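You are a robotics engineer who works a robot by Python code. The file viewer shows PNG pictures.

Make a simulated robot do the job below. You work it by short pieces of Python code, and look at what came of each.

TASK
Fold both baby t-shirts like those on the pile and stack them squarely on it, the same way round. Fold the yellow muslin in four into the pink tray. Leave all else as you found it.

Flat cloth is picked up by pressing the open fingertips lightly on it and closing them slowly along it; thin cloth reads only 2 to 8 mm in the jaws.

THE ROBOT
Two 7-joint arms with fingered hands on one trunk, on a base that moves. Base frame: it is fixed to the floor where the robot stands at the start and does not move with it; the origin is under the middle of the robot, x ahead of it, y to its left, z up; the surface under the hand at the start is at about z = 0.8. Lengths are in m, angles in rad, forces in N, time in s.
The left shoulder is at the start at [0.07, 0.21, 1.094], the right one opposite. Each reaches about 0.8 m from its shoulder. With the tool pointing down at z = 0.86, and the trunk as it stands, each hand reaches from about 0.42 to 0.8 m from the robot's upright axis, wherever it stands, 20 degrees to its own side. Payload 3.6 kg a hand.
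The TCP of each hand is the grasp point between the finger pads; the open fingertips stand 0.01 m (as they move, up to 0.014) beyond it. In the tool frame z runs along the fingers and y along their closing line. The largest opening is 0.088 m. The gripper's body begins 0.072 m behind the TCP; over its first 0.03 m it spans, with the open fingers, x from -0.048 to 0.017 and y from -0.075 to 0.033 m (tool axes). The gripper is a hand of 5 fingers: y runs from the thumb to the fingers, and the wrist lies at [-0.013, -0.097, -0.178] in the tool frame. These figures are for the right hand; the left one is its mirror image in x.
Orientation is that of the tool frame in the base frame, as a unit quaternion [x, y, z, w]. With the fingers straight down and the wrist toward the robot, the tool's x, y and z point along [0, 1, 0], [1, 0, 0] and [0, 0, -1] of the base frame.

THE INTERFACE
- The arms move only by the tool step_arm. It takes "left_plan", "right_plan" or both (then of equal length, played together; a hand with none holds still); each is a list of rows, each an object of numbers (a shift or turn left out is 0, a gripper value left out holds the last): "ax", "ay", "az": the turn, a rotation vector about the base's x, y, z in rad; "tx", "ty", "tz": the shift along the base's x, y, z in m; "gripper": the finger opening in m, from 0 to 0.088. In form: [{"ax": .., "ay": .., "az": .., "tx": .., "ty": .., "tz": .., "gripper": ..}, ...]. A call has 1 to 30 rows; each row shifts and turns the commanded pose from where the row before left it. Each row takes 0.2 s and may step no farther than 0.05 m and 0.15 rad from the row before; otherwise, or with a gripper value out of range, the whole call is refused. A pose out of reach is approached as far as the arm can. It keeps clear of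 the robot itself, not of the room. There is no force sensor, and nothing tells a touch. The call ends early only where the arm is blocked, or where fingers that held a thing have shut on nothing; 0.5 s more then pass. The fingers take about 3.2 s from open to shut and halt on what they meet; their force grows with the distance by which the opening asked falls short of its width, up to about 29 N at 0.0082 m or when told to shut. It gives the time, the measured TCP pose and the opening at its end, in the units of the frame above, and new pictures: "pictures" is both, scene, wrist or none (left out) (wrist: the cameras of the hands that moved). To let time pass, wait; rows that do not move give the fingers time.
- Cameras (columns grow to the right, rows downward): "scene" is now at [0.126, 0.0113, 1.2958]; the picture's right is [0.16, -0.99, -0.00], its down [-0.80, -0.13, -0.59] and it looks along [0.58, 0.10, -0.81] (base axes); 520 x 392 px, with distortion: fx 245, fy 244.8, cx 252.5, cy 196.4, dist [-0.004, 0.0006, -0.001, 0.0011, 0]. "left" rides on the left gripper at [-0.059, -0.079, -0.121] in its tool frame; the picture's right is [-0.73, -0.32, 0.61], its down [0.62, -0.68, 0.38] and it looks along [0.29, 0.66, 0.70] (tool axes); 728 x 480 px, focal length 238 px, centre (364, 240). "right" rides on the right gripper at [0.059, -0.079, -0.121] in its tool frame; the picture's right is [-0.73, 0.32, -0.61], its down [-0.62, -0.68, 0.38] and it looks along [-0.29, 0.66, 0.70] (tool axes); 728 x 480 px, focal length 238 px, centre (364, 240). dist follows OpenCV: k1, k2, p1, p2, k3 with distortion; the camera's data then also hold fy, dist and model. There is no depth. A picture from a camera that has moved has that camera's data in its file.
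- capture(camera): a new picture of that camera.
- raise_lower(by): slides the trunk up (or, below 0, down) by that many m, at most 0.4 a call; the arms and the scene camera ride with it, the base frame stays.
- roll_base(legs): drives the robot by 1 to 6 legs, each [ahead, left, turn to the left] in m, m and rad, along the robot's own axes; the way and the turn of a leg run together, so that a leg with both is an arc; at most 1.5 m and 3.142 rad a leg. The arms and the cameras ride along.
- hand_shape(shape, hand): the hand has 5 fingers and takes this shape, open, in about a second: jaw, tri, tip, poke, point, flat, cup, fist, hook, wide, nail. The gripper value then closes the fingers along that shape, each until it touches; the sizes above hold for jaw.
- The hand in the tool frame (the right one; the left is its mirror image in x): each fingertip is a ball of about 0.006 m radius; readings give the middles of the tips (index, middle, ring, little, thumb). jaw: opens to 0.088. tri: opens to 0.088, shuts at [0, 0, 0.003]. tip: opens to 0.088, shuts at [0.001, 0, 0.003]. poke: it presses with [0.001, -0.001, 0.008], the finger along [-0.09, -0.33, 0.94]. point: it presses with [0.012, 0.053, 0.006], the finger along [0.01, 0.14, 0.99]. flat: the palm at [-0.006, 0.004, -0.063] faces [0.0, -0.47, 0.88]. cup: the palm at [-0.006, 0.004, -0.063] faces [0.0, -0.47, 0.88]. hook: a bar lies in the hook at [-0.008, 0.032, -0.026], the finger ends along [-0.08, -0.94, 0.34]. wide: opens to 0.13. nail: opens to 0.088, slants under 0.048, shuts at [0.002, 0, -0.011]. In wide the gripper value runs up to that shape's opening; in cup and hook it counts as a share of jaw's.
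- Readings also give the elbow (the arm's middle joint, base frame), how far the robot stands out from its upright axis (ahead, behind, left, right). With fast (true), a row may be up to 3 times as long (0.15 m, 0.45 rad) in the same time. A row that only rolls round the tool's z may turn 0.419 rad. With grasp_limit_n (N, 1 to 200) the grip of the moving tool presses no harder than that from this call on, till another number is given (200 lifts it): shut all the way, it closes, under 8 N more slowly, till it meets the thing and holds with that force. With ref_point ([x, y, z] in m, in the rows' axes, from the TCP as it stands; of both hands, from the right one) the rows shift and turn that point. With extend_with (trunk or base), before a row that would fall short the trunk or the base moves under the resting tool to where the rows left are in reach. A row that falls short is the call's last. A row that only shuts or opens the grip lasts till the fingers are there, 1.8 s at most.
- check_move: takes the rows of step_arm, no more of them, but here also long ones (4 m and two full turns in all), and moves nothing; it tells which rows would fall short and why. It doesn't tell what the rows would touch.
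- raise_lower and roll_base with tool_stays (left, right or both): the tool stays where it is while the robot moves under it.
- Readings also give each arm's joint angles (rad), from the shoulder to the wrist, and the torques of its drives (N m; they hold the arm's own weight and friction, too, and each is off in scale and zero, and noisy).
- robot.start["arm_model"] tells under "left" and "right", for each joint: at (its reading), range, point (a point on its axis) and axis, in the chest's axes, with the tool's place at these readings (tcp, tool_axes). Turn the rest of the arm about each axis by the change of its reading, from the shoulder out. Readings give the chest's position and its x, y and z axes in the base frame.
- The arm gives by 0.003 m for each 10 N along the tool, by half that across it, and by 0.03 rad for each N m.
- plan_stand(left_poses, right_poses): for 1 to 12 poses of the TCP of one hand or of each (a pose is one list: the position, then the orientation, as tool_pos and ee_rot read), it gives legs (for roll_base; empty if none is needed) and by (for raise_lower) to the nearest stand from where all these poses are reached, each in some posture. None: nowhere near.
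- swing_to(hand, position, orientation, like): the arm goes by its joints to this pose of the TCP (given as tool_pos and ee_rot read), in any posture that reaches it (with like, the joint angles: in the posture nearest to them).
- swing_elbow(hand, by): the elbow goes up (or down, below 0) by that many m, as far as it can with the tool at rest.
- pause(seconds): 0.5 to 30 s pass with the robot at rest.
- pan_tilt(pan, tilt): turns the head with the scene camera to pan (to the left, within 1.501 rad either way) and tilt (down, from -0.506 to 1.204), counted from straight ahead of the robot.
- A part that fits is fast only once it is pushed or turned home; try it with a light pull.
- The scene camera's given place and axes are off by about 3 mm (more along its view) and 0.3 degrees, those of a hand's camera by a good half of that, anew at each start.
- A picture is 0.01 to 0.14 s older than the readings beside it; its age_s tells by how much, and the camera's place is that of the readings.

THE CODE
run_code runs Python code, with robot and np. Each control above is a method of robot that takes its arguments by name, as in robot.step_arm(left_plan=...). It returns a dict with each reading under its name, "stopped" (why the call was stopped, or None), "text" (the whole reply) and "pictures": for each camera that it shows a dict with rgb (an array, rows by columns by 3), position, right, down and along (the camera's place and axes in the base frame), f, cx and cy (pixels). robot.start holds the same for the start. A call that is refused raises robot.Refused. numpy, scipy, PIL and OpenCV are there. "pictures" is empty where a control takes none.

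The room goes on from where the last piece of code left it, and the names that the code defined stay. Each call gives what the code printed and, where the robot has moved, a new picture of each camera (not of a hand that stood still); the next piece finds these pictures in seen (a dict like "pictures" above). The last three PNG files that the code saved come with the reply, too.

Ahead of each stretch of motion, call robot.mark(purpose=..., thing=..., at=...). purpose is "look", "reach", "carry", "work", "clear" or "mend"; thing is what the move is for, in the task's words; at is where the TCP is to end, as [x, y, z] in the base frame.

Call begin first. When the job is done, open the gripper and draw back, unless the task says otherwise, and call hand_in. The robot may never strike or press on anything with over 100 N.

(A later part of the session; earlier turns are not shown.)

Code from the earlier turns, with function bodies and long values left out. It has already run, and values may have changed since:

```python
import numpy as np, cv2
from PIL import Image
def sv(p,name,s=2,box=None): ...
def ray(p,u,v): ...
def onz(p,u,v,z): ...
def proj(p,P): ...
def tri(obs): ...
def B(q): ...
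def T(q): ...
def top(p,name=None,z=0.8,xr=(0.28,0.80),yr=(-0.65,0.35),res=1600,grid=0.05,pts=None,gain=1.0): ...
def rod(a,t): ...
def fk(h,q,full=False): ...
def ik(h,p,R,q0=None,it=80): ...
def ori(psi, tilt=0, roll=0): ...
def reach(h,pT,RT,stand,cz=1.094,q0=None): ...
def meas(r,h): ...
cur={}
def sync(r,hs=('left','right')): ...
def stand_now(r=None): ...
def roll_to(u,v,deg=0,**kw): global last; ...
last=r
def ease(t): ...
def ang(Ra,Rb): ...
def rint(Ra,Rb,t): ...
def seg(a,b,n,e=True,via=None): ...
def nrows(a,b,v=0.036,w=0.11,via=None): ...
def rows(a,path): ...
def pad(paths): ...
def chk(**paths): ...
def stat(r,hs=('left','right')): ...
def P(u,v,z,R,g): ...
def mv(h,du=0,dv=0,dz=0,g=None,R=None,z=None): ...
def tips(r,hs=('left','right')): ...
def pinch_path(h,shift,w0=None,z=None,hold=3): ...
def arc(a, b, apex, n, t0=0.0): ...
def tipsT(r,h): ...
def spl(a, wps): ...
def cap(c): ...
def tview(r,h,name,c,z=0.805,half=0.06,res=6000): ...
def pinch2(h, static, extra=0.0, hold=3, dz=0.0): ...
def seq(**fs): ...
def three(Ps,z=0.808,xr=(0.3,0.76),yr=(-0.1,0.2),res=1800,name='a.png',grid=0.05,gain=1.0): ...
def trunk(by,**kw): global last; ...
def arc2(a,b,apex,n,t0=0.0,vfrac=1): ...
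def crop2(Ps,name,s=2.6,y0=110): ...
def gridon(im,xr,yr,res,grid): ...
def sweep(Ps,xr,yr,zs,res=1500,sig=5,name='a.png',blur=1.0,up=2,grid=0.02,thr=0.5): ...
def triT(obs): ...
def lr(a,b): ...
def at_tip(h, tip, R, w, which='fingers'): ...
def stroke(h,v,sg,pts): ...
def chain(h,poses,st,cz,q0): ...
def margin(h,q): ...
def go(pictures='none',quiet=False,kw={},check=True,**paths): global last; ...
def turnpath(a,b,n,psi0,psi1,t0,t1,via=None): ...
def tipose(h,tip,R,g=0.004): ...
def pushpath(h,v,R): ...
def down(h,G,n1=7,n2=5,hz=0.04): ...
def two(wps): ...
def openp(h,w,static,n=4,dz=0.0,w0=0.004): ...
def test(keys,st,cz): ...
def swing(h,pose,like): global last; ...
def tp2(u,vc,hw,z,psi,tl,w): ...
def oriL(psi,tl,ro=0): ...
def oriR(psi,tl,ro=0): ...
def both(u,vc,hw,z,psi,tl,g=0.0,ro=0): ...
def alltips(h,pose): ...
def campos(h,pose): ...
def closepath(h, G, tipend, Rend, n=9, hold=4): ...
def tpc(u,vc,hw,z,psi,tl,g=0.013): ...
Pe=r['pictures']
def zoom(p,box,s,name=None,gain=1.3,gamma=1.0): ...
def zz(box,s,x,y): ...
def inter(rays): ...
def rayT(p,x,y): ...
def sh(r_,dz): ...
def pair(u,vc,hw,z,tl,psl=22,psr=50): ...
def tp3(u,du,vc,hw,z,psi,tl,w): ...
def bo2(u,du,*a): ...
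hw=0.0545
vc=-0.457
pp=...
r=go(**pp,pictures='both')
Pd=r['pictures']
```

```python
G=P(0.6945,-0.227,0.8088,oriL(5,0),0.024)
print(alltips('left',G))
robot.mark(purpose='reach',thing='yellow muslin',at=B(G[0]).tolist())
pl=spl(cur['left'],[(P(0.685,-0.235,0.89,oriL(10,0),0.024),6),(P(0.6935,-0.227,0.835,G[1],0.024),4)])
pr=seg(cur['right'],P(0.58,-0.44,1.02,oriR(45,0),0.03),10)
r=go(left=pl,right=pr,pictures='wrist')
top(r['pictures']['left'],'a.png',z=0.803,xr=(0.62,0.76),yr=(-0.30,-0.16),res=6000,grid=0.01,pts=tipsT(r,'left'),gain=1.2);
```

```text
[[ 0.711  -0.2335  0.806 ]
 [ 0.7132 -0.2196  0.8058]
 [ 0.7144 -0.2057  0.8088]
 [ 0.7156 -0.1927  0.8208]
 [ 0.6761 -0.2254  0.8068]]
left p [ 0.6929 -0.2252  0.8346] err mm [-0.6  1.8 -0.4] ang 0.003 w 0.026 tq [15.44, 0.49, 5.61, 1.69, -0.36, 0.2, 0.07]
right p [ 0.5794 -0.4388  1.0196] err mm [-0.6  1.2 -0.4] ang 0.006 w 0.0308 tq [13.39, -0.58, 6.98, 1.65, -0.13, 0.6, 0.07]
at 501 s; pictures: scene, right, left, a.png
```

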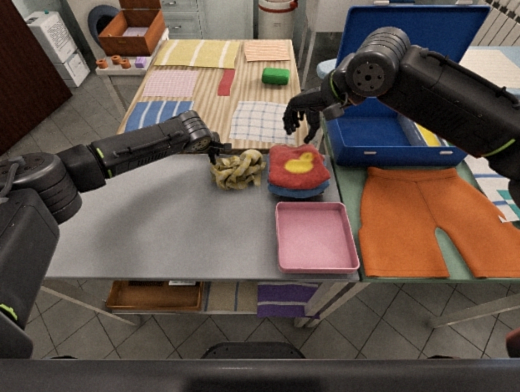

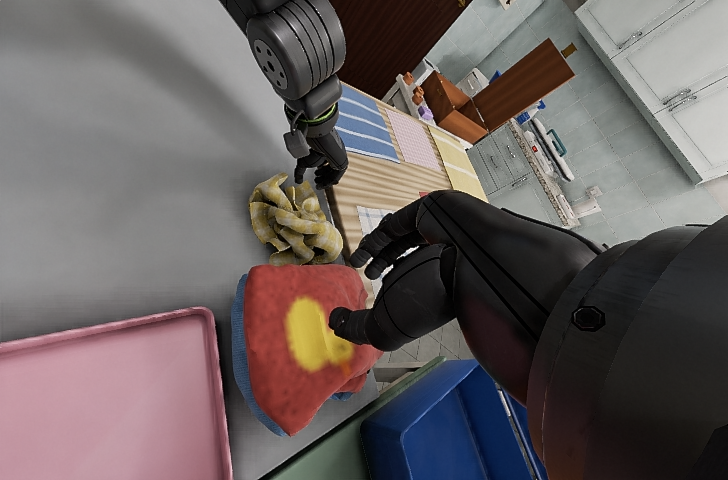

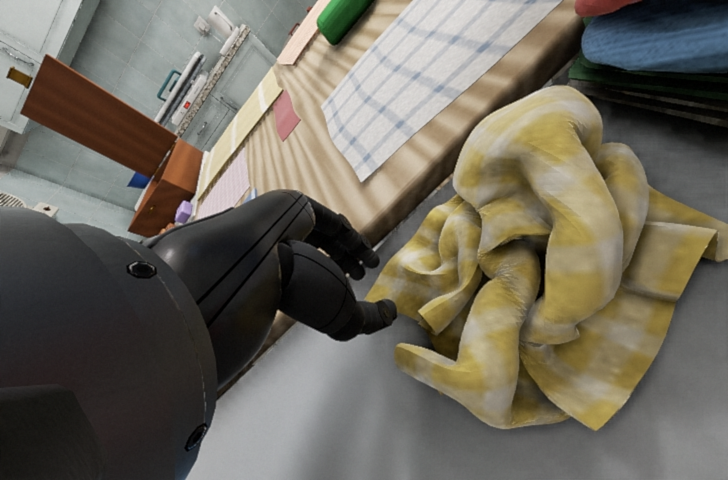

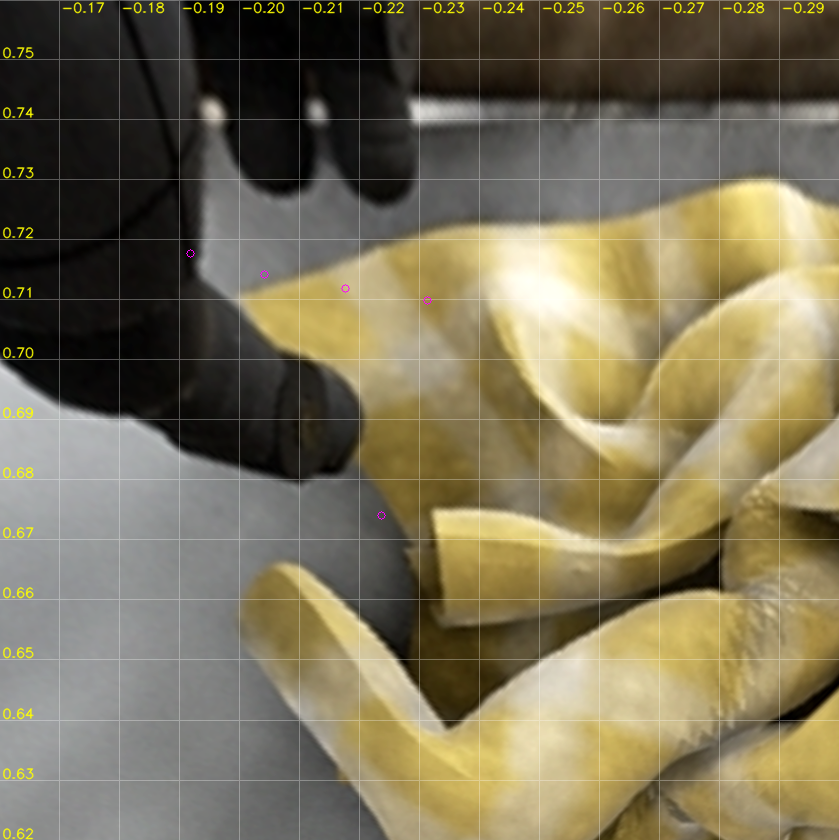

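```python
G=P(0.697,-0.227,0.8086,oriL(5,0),0.023)
r=go(left=seg(cur['left'],G,4))
print(tipsT(r,'left'))
r=go(left=pinch2('left',None,extra=0.0,hold=4),kw=dict(grasp_limit_n=10))
robot.mark(purpose='work',thing='yellow muslin',at=B([0.52,-0.2,1.22]).tolist())
r=go(left=spl(cur['left'],[(P(0.69,-0.222,0.85,oriL(5,2),0),4),(P(0.672,-0.215,0.90,oriL(8,4),0),3)]),pictures='both')
zoom(r['pictures']['left'],(280,140,680,480),3,'a.png',1.1,1.0);
```

```text
left p [ 0.6971 -0.2259  0.81  ] err mm [0.1 1.1 1.4] ang 0.003 w 0.0229 tq [12.52, -0.36, 3.76, 1.26, 0.03, 0.07, 0.04]
[[ 0.7135 -0.2321  0.8072]
 [ 0.7145 -0.2186  0.8071]
 [ 0.7171 -0.2048  0.8099]
 [ 0.7203 -0.1926  0.8197]
 [ 0.6788 -0.2243  0.8071]]
left p [ 0.697  -0.2266  0.81  ] err mm [-0.   0.4  1.4] ang 0.003 w 0.0 tq [12.98, 1.36, 3.77, 0.9, -0.19, -0.24, -0.03]
left p [ 0.6719 -0.2131  0.8998] err mm [-0.1  1.9 -0.2] ang 0.003 w 0.0 tq [15.15, 0.96, 6.5, 0.93, -0.3, 0.27, 0.02]
at 508 s; pictures: scene, left, a.png
```

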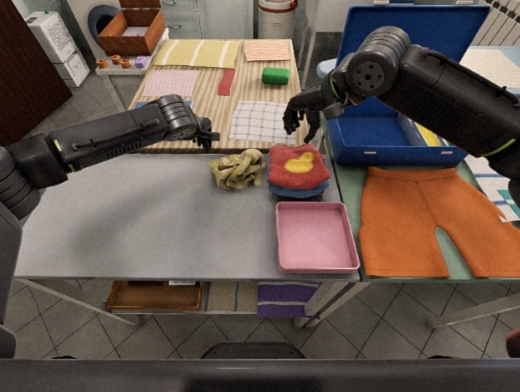

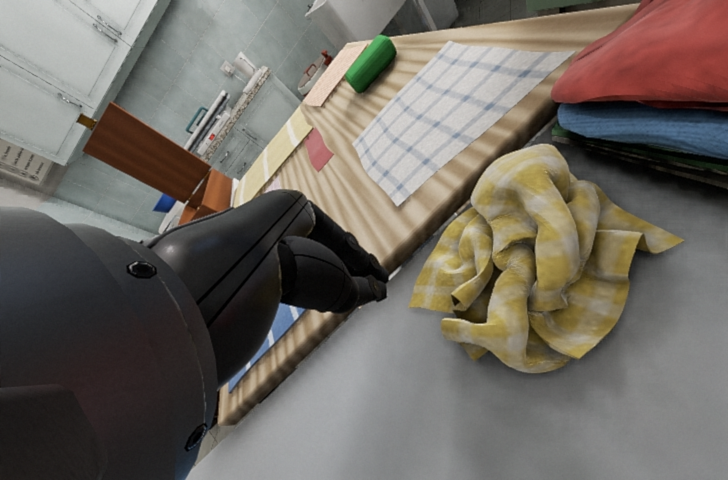

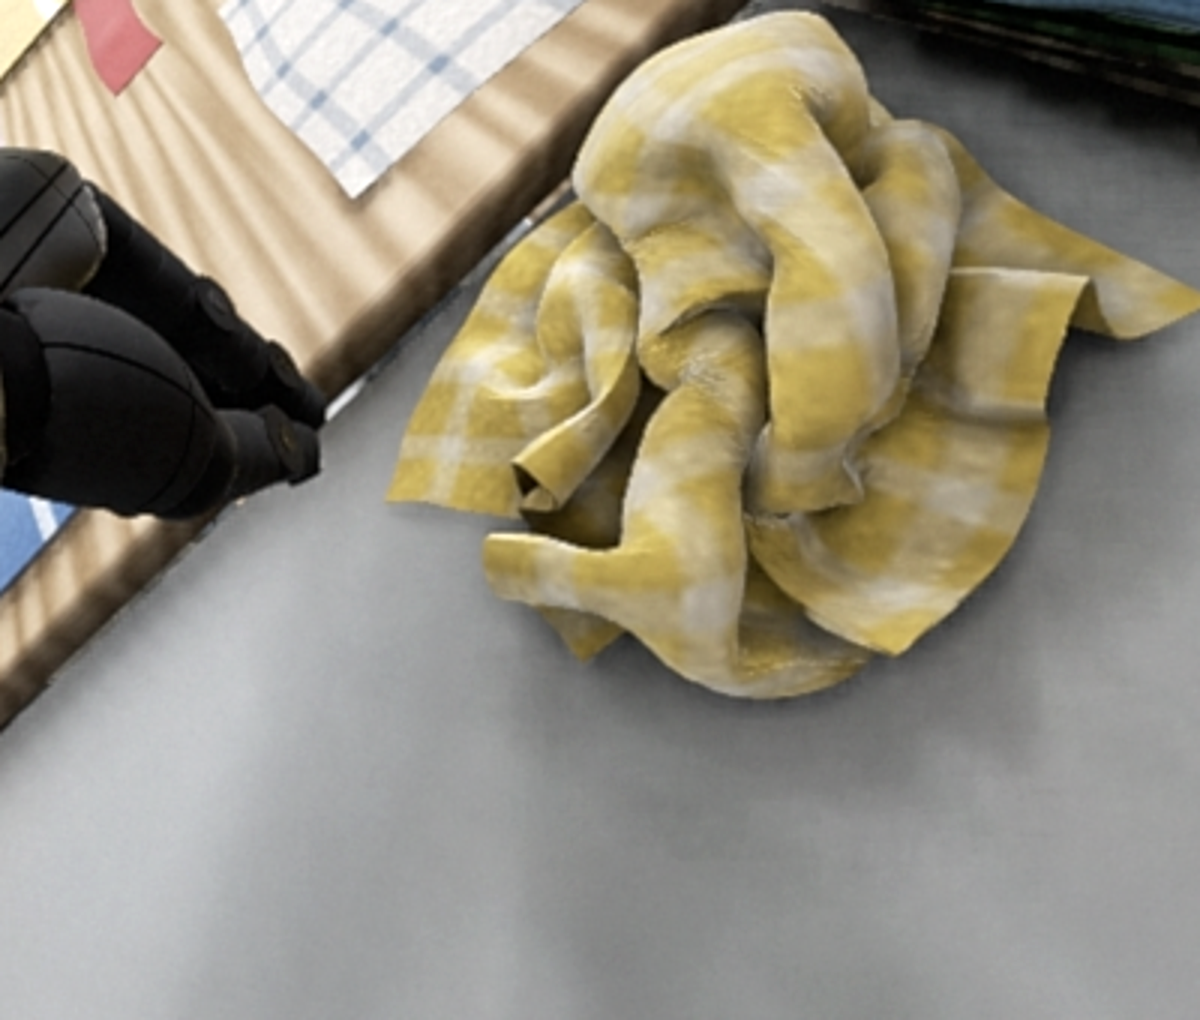

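```python
Pm=r['pictures']
a=top(Pm['left'],None,z=0.803,xr=(0.58,0.76),yr=(-0.39,-0.18),res=4000,grid=0.02,gain=1.2)
b=top(Pd['left'],None,z=0.803,xr=(0.58,0.76),yr=(-0.39,-0.18),res=4000,grid=0.02,gain=1.2)
Image.fromarray(np.hstack([a,b])).save('a.png')
zl=lambda x,y:(Pm['left'],280+x/3-.5,140+y/3-.5); zd=lambda x,y:(Pd['left'],365+x/7-.5,255+y/7-.5); zr=lambda x,y:(Pd['right'],130+x/7-.5,75+y/7-.5)
print('A',triT([zl(388,500),zd(85,900),zr(675,177)]))
print('B',triT([zl(895,655),zd(765,1005),zr(85,360)]))
print('N',triT([zl(585,660),zd(462,1115)]))
print('C',triT([(Pm['left'],683,241),zd(893,402)]))
print('lobe',triT([zl(487,545),zd(280,1030),zr(405,95)]))
print('curl',triT([zl(514,463),zd(297,885),zr(470,192)]))
```

```text
A (array([ 0.7092, -0.1967,  0.7974]), np.float64(5.2))
B (array([ 0.5926, -0.2692,  0.8228]), np.float64(4.3))
N (array([ 0.6329, -0.2145,  0.7903]), np.float64(0.4))
C (array([ 0.6117, -0.3629,  0.7981]), np.float64(0.7))
lobe (array([ 0.6503, -0.2242,  0.8412]), np.float64(2.0))
curl (array([ 0.6572, -0.2436,  0.8418]), np.float64(6.7))
at 508 s; pictures: a.png
```

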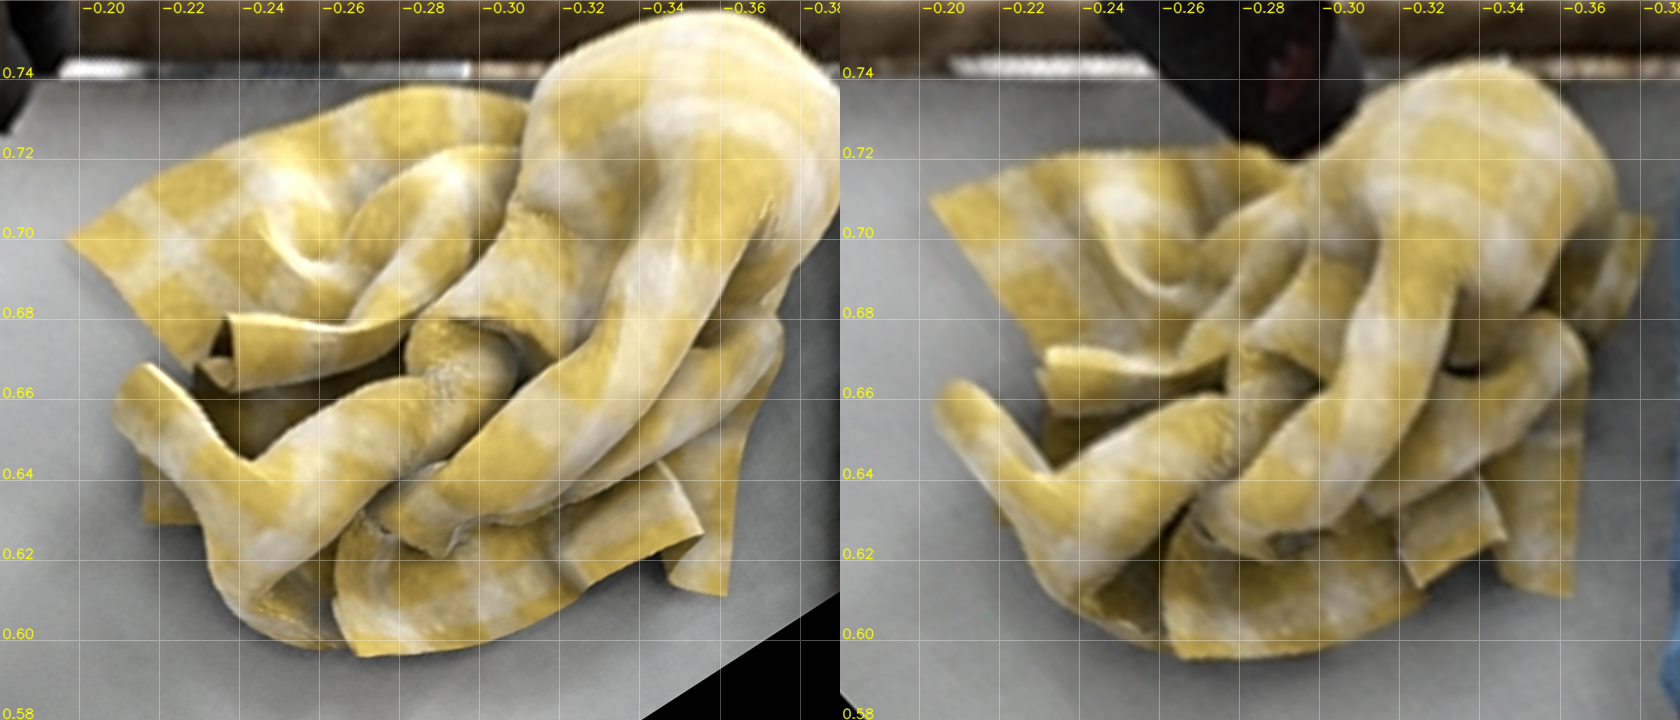

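```python
import inspect
ps=cap('scene'); pl=cap('left'); pr=cap('right')
print(type(ps), ps.keys() if isinstance(ps,dict) else None)
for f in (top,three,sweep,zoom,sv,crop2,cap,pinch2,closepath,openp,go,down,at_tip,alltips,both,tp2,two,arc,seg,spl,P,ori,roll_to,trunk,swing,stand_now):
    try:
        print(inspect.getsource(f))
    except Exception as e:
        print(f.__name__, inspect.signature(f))
```

```text
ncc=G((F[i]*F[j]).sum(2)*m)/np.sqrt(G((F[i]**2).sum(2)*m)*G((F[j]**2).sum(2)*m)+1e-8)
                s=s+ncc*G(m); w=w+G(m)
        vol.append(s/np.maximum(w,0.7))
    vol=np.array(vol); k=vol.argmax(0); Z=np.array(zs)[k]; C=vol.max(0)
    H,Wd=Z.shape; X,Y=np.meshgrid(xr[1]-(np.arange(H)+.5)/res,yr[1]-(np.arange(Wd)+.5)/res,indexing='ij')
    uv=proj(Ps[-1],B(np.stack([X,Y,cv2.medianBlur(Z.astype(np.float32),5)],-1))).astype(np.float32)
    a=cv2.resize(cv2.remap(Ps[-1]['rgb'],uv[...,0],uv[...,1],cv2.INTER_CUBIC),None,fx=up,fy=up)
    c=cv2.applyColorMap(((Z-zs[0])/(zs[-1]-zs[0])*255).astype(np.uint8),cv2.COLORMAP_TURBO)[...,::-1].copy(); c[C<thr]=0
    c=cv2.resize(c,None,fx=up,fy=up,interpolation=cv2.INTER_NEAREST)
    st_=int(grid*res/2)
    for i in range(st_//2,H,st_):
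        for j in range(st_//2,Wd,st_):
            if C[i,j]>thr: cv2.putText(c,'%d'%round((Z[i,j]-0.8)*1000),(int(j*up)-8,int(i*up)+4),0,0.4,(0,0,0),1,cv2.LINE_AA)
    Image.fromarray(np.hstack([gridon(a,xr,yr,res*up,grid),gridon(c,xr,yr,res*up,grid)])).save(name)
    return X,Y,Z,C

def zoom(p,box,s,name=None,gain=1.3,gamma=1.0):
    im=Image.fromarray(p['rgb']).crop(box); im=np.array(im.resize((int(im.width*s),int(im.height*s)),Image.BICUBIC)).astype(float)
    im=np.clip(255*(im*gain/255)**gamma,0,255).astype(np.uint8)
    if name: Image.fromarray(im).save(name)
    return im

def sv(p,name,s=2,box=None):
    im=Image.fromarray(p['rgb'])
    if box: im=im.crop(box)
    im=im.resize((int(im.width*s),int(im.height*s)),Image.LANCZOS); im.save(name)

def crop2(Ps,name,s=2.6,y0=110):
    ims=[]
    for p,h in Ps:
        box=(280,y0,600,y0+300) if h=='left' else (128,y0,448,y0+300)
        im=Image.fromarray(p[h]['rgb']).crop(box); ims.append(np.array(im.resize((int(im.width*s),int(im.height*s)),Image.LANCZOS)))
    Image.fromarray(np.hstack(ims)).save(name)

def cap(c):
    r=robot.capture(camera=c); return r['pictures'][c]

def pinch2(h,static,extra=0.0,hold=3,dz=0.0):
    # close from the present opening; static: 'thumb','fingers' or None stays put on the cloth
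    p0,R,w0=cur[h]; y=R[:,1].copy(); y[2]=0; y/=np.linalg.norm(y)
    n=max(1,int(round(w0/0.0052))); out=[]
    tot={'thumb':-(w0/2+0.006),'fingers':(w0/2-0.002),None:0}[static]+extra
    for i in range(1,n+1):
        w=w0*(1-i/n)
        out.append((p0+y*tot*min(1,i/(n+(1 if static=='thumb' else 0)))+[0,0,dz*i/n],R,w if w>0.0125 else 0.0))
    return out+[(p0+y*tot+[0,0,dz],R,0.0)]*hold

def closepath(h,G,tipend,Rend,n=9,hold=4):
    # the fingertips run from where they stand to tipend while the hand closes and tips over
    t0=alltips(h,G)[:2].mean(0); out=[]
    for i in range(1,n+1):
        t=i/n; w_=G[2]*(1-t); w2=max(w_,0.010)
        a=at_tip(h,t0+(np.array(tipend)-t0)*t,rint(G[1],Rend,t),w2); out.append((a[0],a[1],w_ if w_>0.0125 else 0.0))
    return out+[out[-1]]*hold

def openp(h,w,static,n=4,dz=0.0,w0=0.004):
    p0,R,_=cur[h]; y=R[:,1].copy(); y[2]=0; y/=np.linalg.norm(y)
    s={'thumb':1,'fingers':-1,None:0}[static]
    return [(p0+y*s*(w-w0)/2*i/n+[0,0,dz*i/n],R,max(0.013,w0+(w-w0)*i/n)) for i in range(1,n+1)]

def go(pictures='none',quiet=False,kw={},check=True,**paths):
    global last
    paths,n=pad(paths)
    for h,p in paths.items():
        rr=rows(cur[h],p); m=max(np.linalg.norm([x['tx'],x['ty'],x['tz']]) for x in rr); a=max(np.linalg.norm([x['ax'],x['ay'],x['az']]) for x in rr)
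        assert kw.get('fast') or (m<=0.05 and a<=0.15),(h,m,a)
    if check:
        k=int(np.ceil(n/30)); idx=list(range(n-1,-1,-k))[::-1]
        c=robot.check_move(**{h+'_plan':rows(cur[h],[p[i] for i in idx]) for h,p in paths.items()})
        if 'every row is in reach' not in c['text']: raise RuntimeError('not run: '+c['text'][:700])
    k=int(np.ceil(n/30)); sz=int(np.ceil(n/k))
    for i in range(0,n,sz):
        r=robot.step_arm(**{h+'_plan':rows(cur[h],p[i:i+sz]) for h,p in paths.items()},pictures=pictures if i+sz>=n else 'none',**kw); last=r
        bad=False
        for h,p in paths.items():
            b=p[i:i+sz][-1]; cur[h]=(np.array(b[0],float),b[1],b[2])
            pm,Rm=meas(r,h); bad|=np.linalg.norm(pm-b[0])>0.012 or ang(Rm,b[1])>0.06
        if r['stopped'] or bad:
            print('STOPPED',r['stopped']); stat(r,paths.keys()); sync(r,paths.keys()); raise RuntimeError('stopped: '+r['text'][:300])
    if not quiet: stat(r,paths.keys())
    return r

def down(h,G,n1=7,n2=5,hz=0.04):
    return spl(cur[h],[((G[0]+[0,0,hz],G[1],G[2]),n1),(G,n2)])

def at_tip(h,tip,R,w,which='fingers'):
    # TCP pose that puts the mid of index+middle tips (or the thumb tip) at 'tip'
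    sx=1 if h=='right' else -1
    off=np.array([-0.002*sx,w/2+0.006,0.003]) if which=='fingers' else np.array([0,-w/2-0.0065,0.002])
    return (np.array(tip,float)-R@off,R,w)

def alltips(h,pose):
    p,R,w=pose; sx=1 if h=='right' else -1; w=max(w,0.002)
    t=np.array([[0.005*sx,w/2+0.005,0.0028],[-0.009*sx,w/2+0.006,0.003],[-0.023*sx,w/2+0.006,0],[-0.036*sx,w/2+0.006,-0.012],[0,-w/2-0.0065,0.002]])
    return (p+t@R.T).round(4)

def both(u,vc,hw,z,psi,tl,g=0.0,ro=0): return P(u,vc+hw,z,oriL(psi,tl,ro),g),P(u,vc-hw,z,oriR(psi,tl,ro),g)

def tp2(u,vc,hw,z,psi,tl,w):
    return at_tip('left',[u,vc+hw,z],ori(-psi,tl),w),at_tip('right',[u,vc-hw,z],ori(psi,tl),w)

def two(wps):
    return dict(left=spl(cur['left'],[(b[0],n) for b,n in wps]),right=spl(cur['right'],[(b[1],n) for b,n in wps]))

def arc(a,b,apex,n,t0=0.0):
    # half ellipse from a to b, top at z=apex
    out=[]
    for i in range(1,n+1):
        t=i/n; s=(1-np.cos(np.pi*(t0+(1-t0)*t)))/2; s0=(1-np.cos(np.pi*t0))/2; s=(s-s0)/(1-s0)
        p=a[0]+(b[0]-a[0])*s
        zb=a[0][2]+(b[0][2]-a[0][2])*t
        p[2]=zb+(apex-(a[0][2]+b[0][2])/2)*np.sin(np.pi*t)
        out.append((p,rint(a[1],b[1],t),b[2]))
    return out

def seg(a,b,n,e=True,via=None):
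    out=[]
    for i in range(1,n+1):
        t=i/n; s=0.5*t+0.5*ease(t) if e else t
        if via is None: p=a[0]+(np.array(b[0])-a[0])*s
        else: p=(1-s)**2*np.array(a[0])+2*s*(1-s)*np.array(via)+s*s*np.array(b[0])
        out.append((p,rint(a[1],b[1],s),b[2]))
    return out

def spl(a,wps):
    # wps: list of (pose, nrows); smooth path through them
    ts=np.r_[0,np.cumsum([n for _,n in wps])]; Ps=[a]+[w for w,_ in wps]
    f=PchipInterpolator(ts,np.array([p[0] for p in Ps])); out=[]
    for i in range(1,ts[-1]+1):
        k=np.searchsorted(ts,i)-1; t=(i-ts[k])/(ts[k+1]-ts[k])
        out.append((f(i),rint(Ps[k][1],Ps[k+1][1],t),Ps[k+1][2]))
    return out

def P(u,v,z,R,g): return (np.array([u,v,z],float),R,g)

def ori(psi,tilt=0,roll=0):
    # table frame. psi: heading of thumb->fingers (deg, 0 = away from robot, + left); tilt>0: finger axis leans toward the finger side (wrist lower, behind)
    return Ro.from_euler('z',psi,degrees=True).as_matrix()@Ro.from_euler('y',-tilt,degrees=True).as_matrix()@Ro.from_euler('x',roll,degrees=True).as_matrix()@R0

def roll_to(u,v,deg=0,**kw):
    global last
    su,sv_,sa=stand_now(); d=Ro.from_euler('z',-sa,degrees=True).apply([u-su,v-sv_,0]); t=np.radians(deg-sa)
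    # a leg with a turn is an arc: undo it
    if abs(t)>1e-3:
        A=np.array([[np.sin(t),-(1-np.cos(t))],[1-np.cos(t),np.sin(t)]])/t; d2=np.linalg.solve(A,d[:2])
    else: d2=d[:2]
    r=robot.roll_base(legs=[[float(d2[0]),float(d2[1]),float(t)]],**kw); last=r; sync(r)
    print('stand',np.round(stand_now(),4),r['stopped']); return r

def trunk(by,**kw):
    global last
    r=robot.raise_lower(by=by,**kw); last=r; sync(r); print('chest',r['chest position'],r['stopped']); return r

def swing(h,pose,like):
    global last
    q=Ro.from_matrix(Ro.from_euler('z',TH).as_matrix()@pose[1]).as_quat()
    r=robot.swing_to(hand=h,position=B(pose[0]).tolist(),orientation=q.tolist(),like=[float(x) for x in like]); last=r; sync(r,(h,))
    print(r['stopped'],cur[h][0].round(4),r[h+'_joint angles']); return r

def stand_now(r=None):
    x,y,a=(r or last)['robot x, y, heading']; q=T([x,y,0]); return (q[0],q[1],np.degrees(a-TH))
at 511 s; pictures: none, as the robot has not moved
```

```python
sv(ps,'s.png',2); sv(pl,'l.png',1.6); sv(pr,'r.png',1.6)
```

```text
at 511 s; pictures: s.png, l.png, r.png
```

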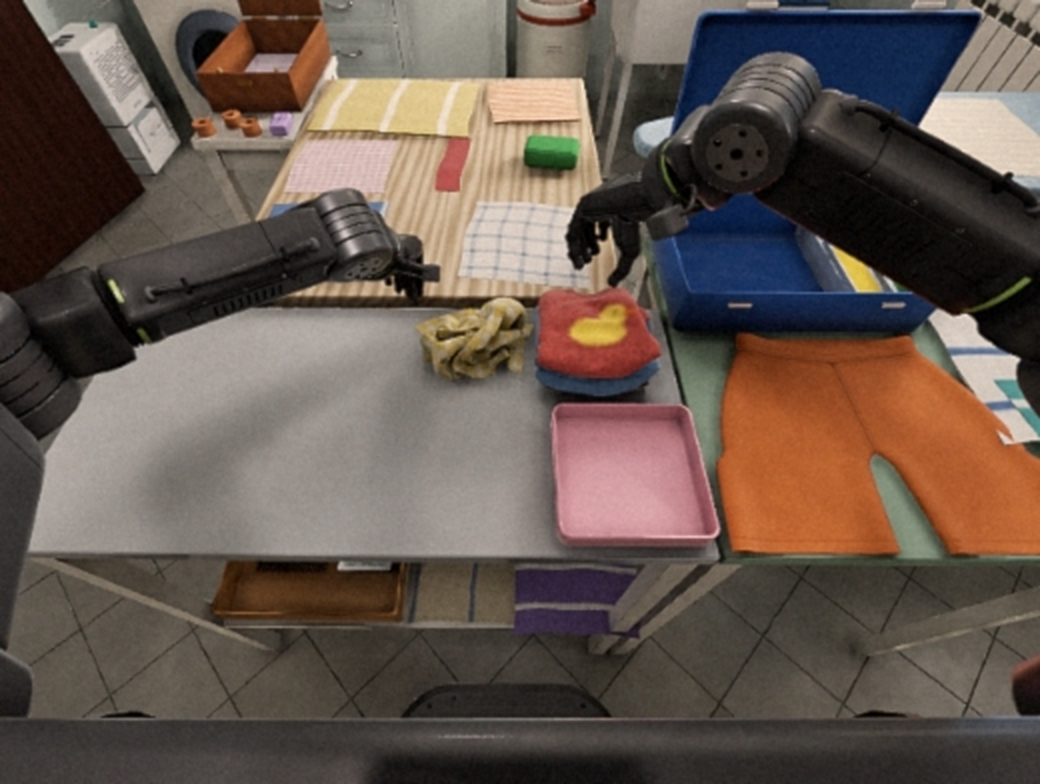

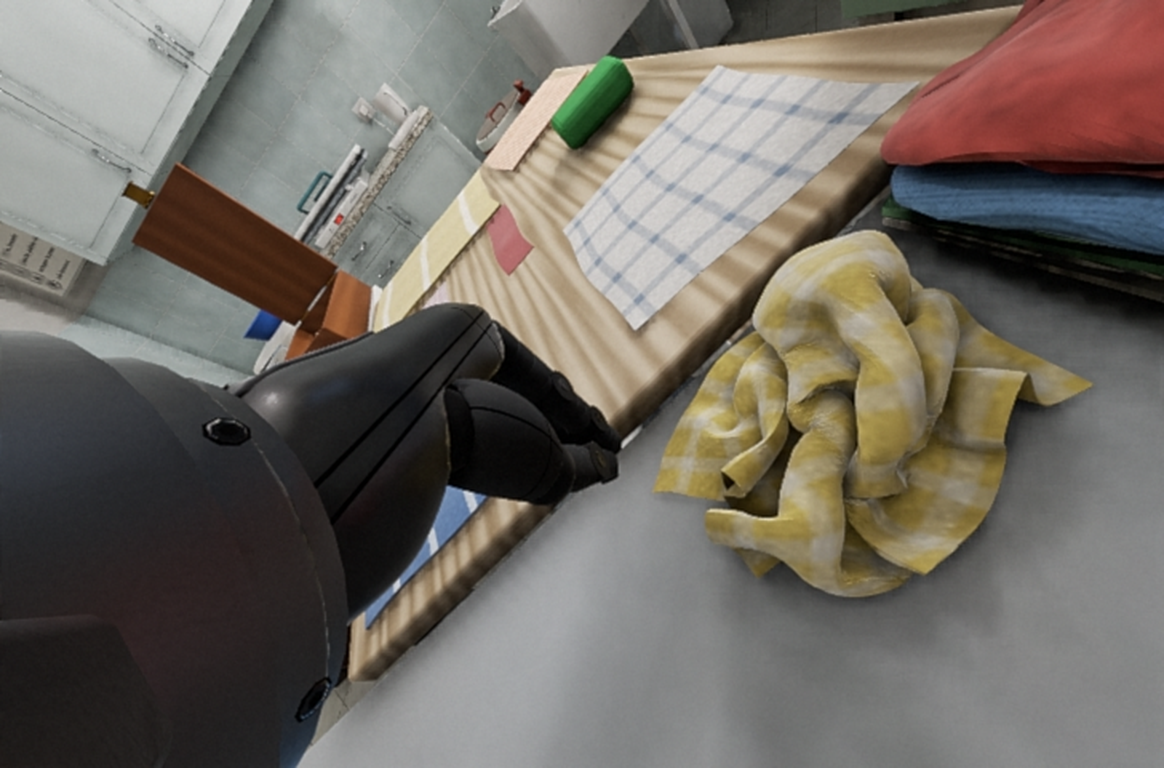

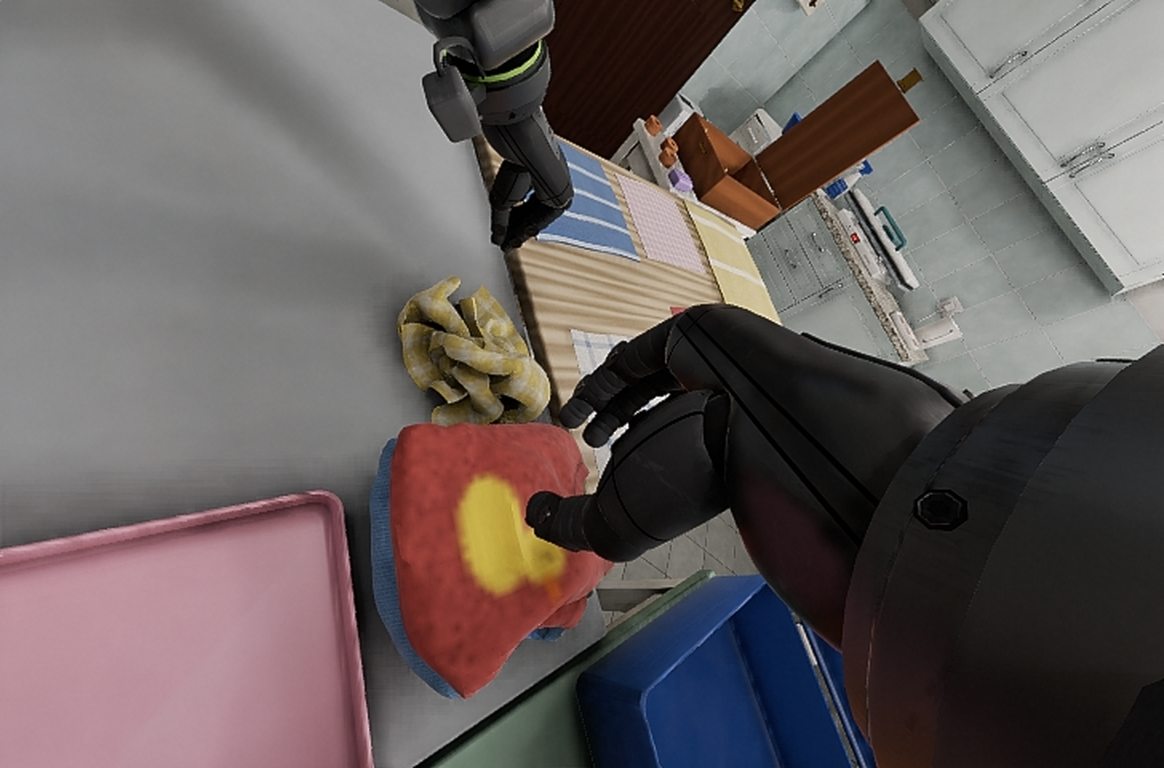

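```python
zoom(pl,(395,130,700,390),4,'a.png',gain=1.4)
zoom(pr,(235,160,360,275),8,'b.png',gain=1.5)
three([ps,pl,pr],z=0.803,xr=(0.55,0.76),yr=(-0.40,-0.16),res=2300,name='c.png',grid=0.02,gain=1.4)
```

```text
at 511 s; pictures: a.png, b.png, c.png
```

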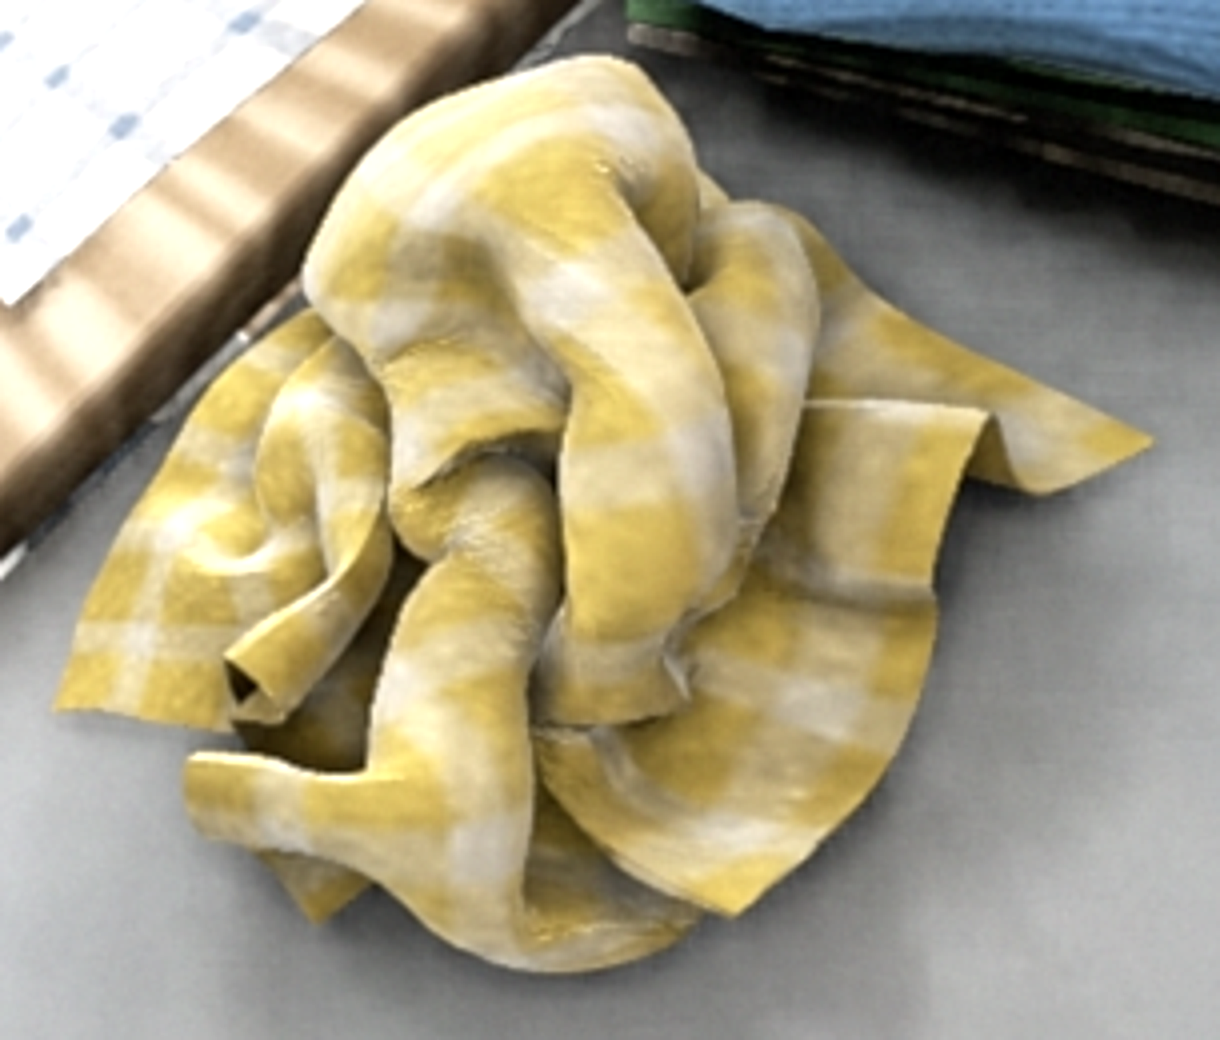

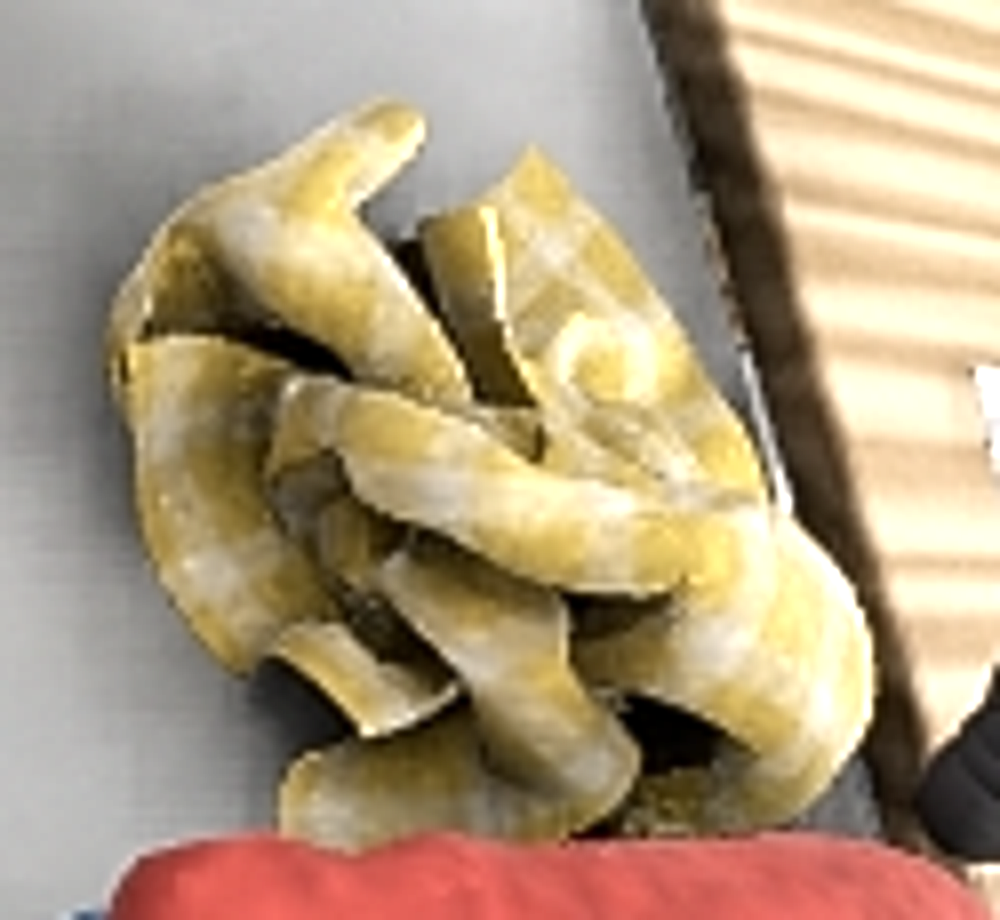

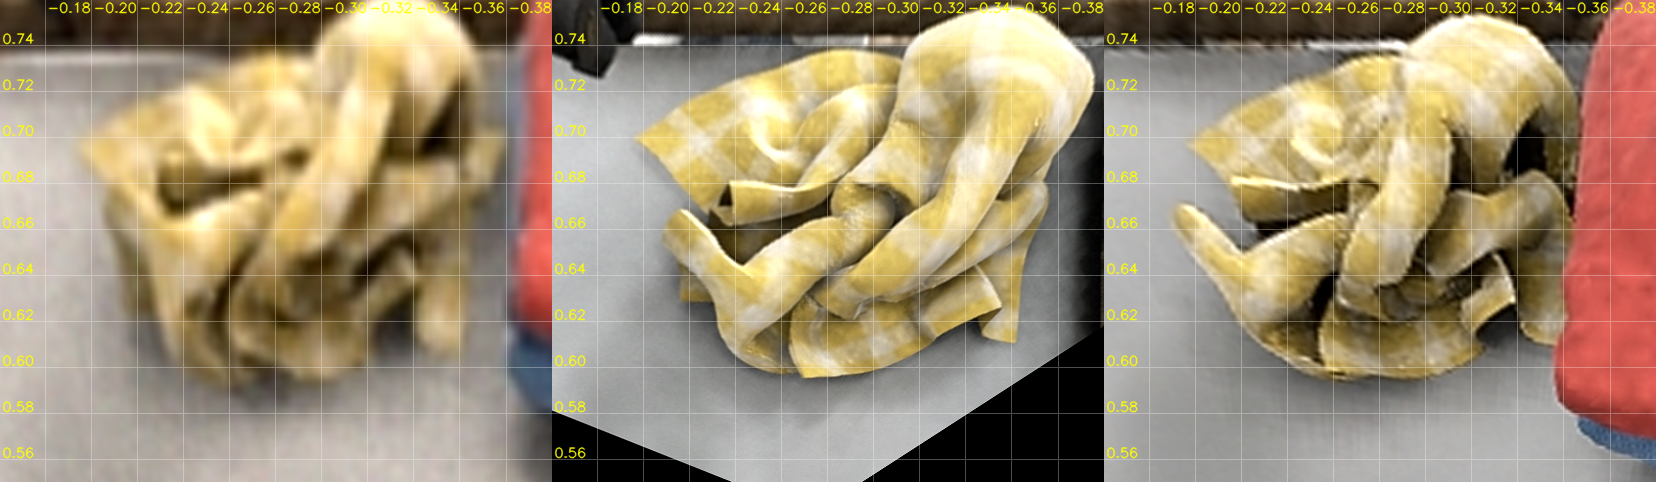

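```python
X,Y,Z,C=sweep([pr,ps,pl],(0.62,0.75),(-0.31,-0.18),np.arange(0.798,0.85,0.001),2000,5,0.02,'a.png')
three([pl,pr],z=0.802,xr=(0.64,0.75),yr=(-0.31,-0.18),res=6000,name='b.png',grid=0.01,gain=1.4)
for psi in (-45,-55,-65):
    G=P(0.70,-0.232,0.8095,oriL(psi*-1,4),0.036); print(psi,alltips('left',G))
print(cur['left'][0],cur['right'][0])
```

```text
Traceback (most recent call last):
  File "code161", line 2, in <module>
    X,Y,Z,C=sweep([pr,ps,pl],(0.62,0.75),(-0.31,-0.18),np.arange(0.798,0.85,0.001),2000,5,0.02,'a.png')
            ~~~~~^^^^^^^^^^^^^^^^^^^^^^^^^^^^^^^^^^^^^^^^^^^^^^^^^^^^^^^^^^^^^^^^^^^^^^^^^^^^^^^^^^^^^^
  File "code39", line 20, in sweep
    g=np.log(cv2.GaussianBlur(im,(0,0),blur)+8); g=g-cv2.GaussianBlur(g,(0,0),4)
             ~~~~~~~~~~~~~~~~^^^^^^^^^^^^^^^
cv2.error: OpenCV(4.12.0) :-1: error: (-5:Bad argument) in function 'GaussianBlur'
> Overload resolution failed:
>  - Argument 'sigmaX' can not be treated as a double
>  - Argument 'sigmaX' can not be treated as a double
at 511 s; pictures: none, as the robot has not moved
```

```python
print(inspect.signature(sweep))
X,Y,Z,C=sweep([pr,pl],xr=(0.62,0.75),yr=(-0.31,-0.18),zs=np.arange(0.798,0.85,0.001),res=2000,sig=5,grid=0.02,name='a.png')
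three([pl,pr],z=0.802,xr=(0.64,0.75),yr=(-0.31,-0.18),res=6000,name='b.png',grid=0.01,gain=1.4)
for psi in (-45,-55,-65):
    G=P(0.70,-0.232,0.8095,oriL(psi*-1,4),0.036); print(psi,alltips('left',G))
print(cur['left'][0],cur['right'][0])
```

```text
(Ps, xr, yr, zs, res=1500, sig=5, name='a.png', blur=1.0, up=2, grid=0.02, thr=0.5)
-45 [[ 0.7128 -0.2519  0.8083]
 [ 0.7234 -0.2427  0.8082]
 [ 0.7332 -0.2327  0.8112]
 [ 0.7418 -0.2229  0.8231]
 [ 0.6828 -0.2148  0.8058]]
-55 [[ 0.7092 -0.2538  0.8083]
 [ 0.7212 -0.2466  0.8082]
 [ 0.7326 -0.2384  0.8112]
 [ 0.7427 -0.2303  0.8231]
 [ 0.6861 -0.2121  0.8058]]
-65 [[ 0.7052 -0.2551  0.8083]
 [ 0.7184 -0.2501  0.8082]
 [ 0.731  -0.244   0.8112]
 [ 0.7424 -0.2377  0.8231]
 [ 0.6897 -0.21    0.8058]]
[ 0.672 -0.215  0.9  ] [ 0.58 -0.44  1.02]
at 511 s; pictures: a.png, b.png
```

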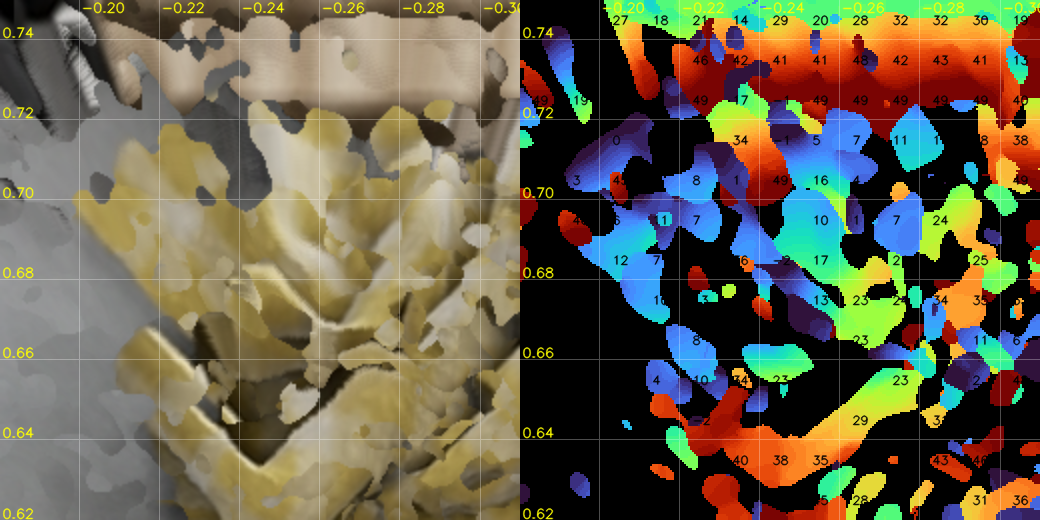

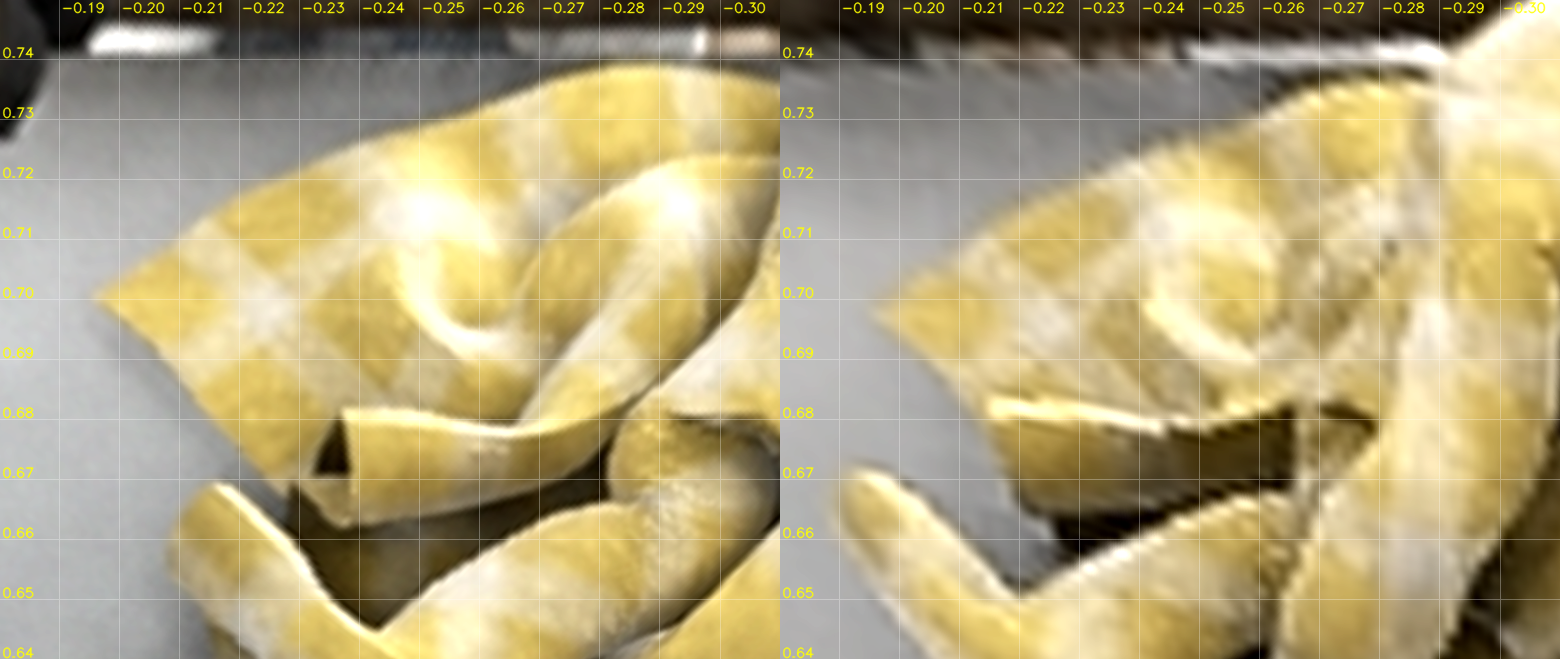

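```python
print(last['text'][:2500])
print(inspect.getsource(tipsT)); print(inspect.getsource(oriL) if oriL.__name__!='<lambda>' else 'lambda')
for ro in (0,15,-15):
    G=P(0.697,-0.235,0.8095,oriL(60,2,ro),0.036); print(ro,alltips('left',G).tolist())
```

```text
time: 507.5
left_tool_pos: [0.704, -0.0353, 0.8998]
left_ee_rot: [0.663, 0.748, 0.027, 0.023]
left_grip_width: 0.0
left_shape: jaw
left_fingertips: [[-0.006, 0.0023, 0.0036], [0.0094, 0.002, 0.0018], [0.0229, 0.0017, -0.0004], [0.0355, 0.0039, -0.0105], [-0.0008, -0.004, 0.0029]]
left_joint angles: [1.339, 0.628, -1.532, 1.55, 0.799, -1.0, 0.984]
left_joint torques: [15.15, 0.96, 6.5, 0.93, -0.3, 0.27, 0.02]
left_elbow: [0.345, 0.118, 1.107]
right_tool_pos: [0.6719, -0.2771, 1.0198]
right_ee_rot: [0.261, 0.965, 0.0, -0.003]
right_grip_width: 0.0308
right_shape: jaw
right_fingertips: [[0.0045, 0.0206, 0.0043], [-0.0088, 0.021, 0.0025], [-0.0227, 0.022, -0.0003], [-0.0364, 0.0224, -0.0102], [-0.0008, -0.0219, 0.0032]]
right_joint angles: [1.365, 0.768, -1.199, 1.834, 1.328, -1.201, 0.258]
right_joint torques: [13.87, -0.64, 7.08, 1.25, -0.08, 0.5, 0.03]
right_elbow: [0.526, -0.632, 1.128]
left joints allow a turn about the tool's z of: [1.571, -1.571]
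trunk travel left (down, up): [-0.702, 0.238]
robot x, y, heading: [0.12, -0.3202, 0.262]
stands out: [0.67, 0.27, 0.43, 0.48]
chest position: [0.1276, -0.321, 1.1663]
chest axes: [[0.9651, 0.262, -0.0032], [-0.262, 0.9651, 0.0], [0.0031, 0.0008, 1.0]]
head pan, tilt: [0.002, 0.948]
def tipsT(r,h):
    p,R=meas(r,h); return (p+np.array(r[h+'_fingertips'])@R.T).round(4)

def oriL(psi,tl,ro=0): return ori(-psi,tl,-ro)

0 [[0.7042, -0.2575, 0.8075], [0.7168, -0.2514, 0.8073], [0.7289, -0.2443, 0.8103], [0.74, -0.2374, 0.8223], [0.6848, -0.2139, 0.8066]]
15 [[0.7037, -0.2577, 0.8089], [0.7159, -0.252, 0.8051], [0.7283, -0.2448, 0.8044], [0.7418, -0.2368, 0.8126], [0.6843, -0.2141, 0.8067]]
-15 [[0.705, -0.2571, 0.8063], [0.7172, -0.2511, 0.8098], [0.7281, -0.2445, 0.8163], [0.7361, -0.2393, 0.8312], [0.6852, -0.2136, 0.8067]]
at 511 s; pictures: none, as the robot has not moved
```

```python
def tips_real(h,pose):
    p,R,w=pose; sx=1 if h=='right' else -1
    t=np.array([[0.0045*sx,w/2+0.0052,0.0043],[-0.0088*sx,w/2+0.0056,0.0025],[-0.0227*sx,w/2+0.0066,-0.0003],[-0.0364*sx,w/2+0.007,-0.0102],[-0.0008*sx,-w/2-0.0065,0.0032]])
    return (p+t@R.T).round(4)
R_=oriL(72,2.6,-14); G=P(0.699,-0.2365,0.8098,R_,0.036)
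print(tips_real('left',G))
path=down('left',G,8,5,0.03)
for q in path[-6:]: print(tips_real('left',q)[[0,3,4]].tolist())
c=robot.check_move(left_plan=rows(cur['left'],path)); print(c['text'][:600])
```

```text
[[ 0.7031 -0.2598  0.8056]
 [ 0.715  -0.2561  0.8106]
 [ 0.7274 -0.2528  0.8167]
 [ 0.7377 -0.2493  0.8296]
 [ 0.693  -0.2129  0.8058]]
[[0.7031, -0.2598, 0.8356], [0.7377, -0.2493, 0.8596], [0.693, -0.2129, 0.8358]]
[[0.7031, -0.2598, 0.8291], [0.7377, -0.2493, 0.8531], [0.693, -0.2129, 0.8293]]
[[0.7031, -0.2598, 0.8229], [0.7377, -0.2493, 0.8469], [0.693, -0.2129, 0.8231]]
[[0.7031, -0.2598, 0.8169], [0.7377, -0.2493, 0.8409], [0.693, -0.2129, 0.8171]]
[[0.7031, -0.2598, 0.8111], [0.7377, -0.2493, 0.8351], [0.693, -0.2129, 0.8113]]
[[0.7031, -0.2598, 0.8056], [0.7377, -0.2493, 0.8296], [0.693, -0.2129, 0.8058]]
every row is in reach
left fingertips at the last pose, as now bent (base frame): [[0.733, -0.055, 0.804], [0.744, -0.045, 0.809], [0.755, -0.039, 0.815], [0.765, -0.035, 0.828], [0.735, -0.045, 0.807]]
at 513 s; pictures: scene
```

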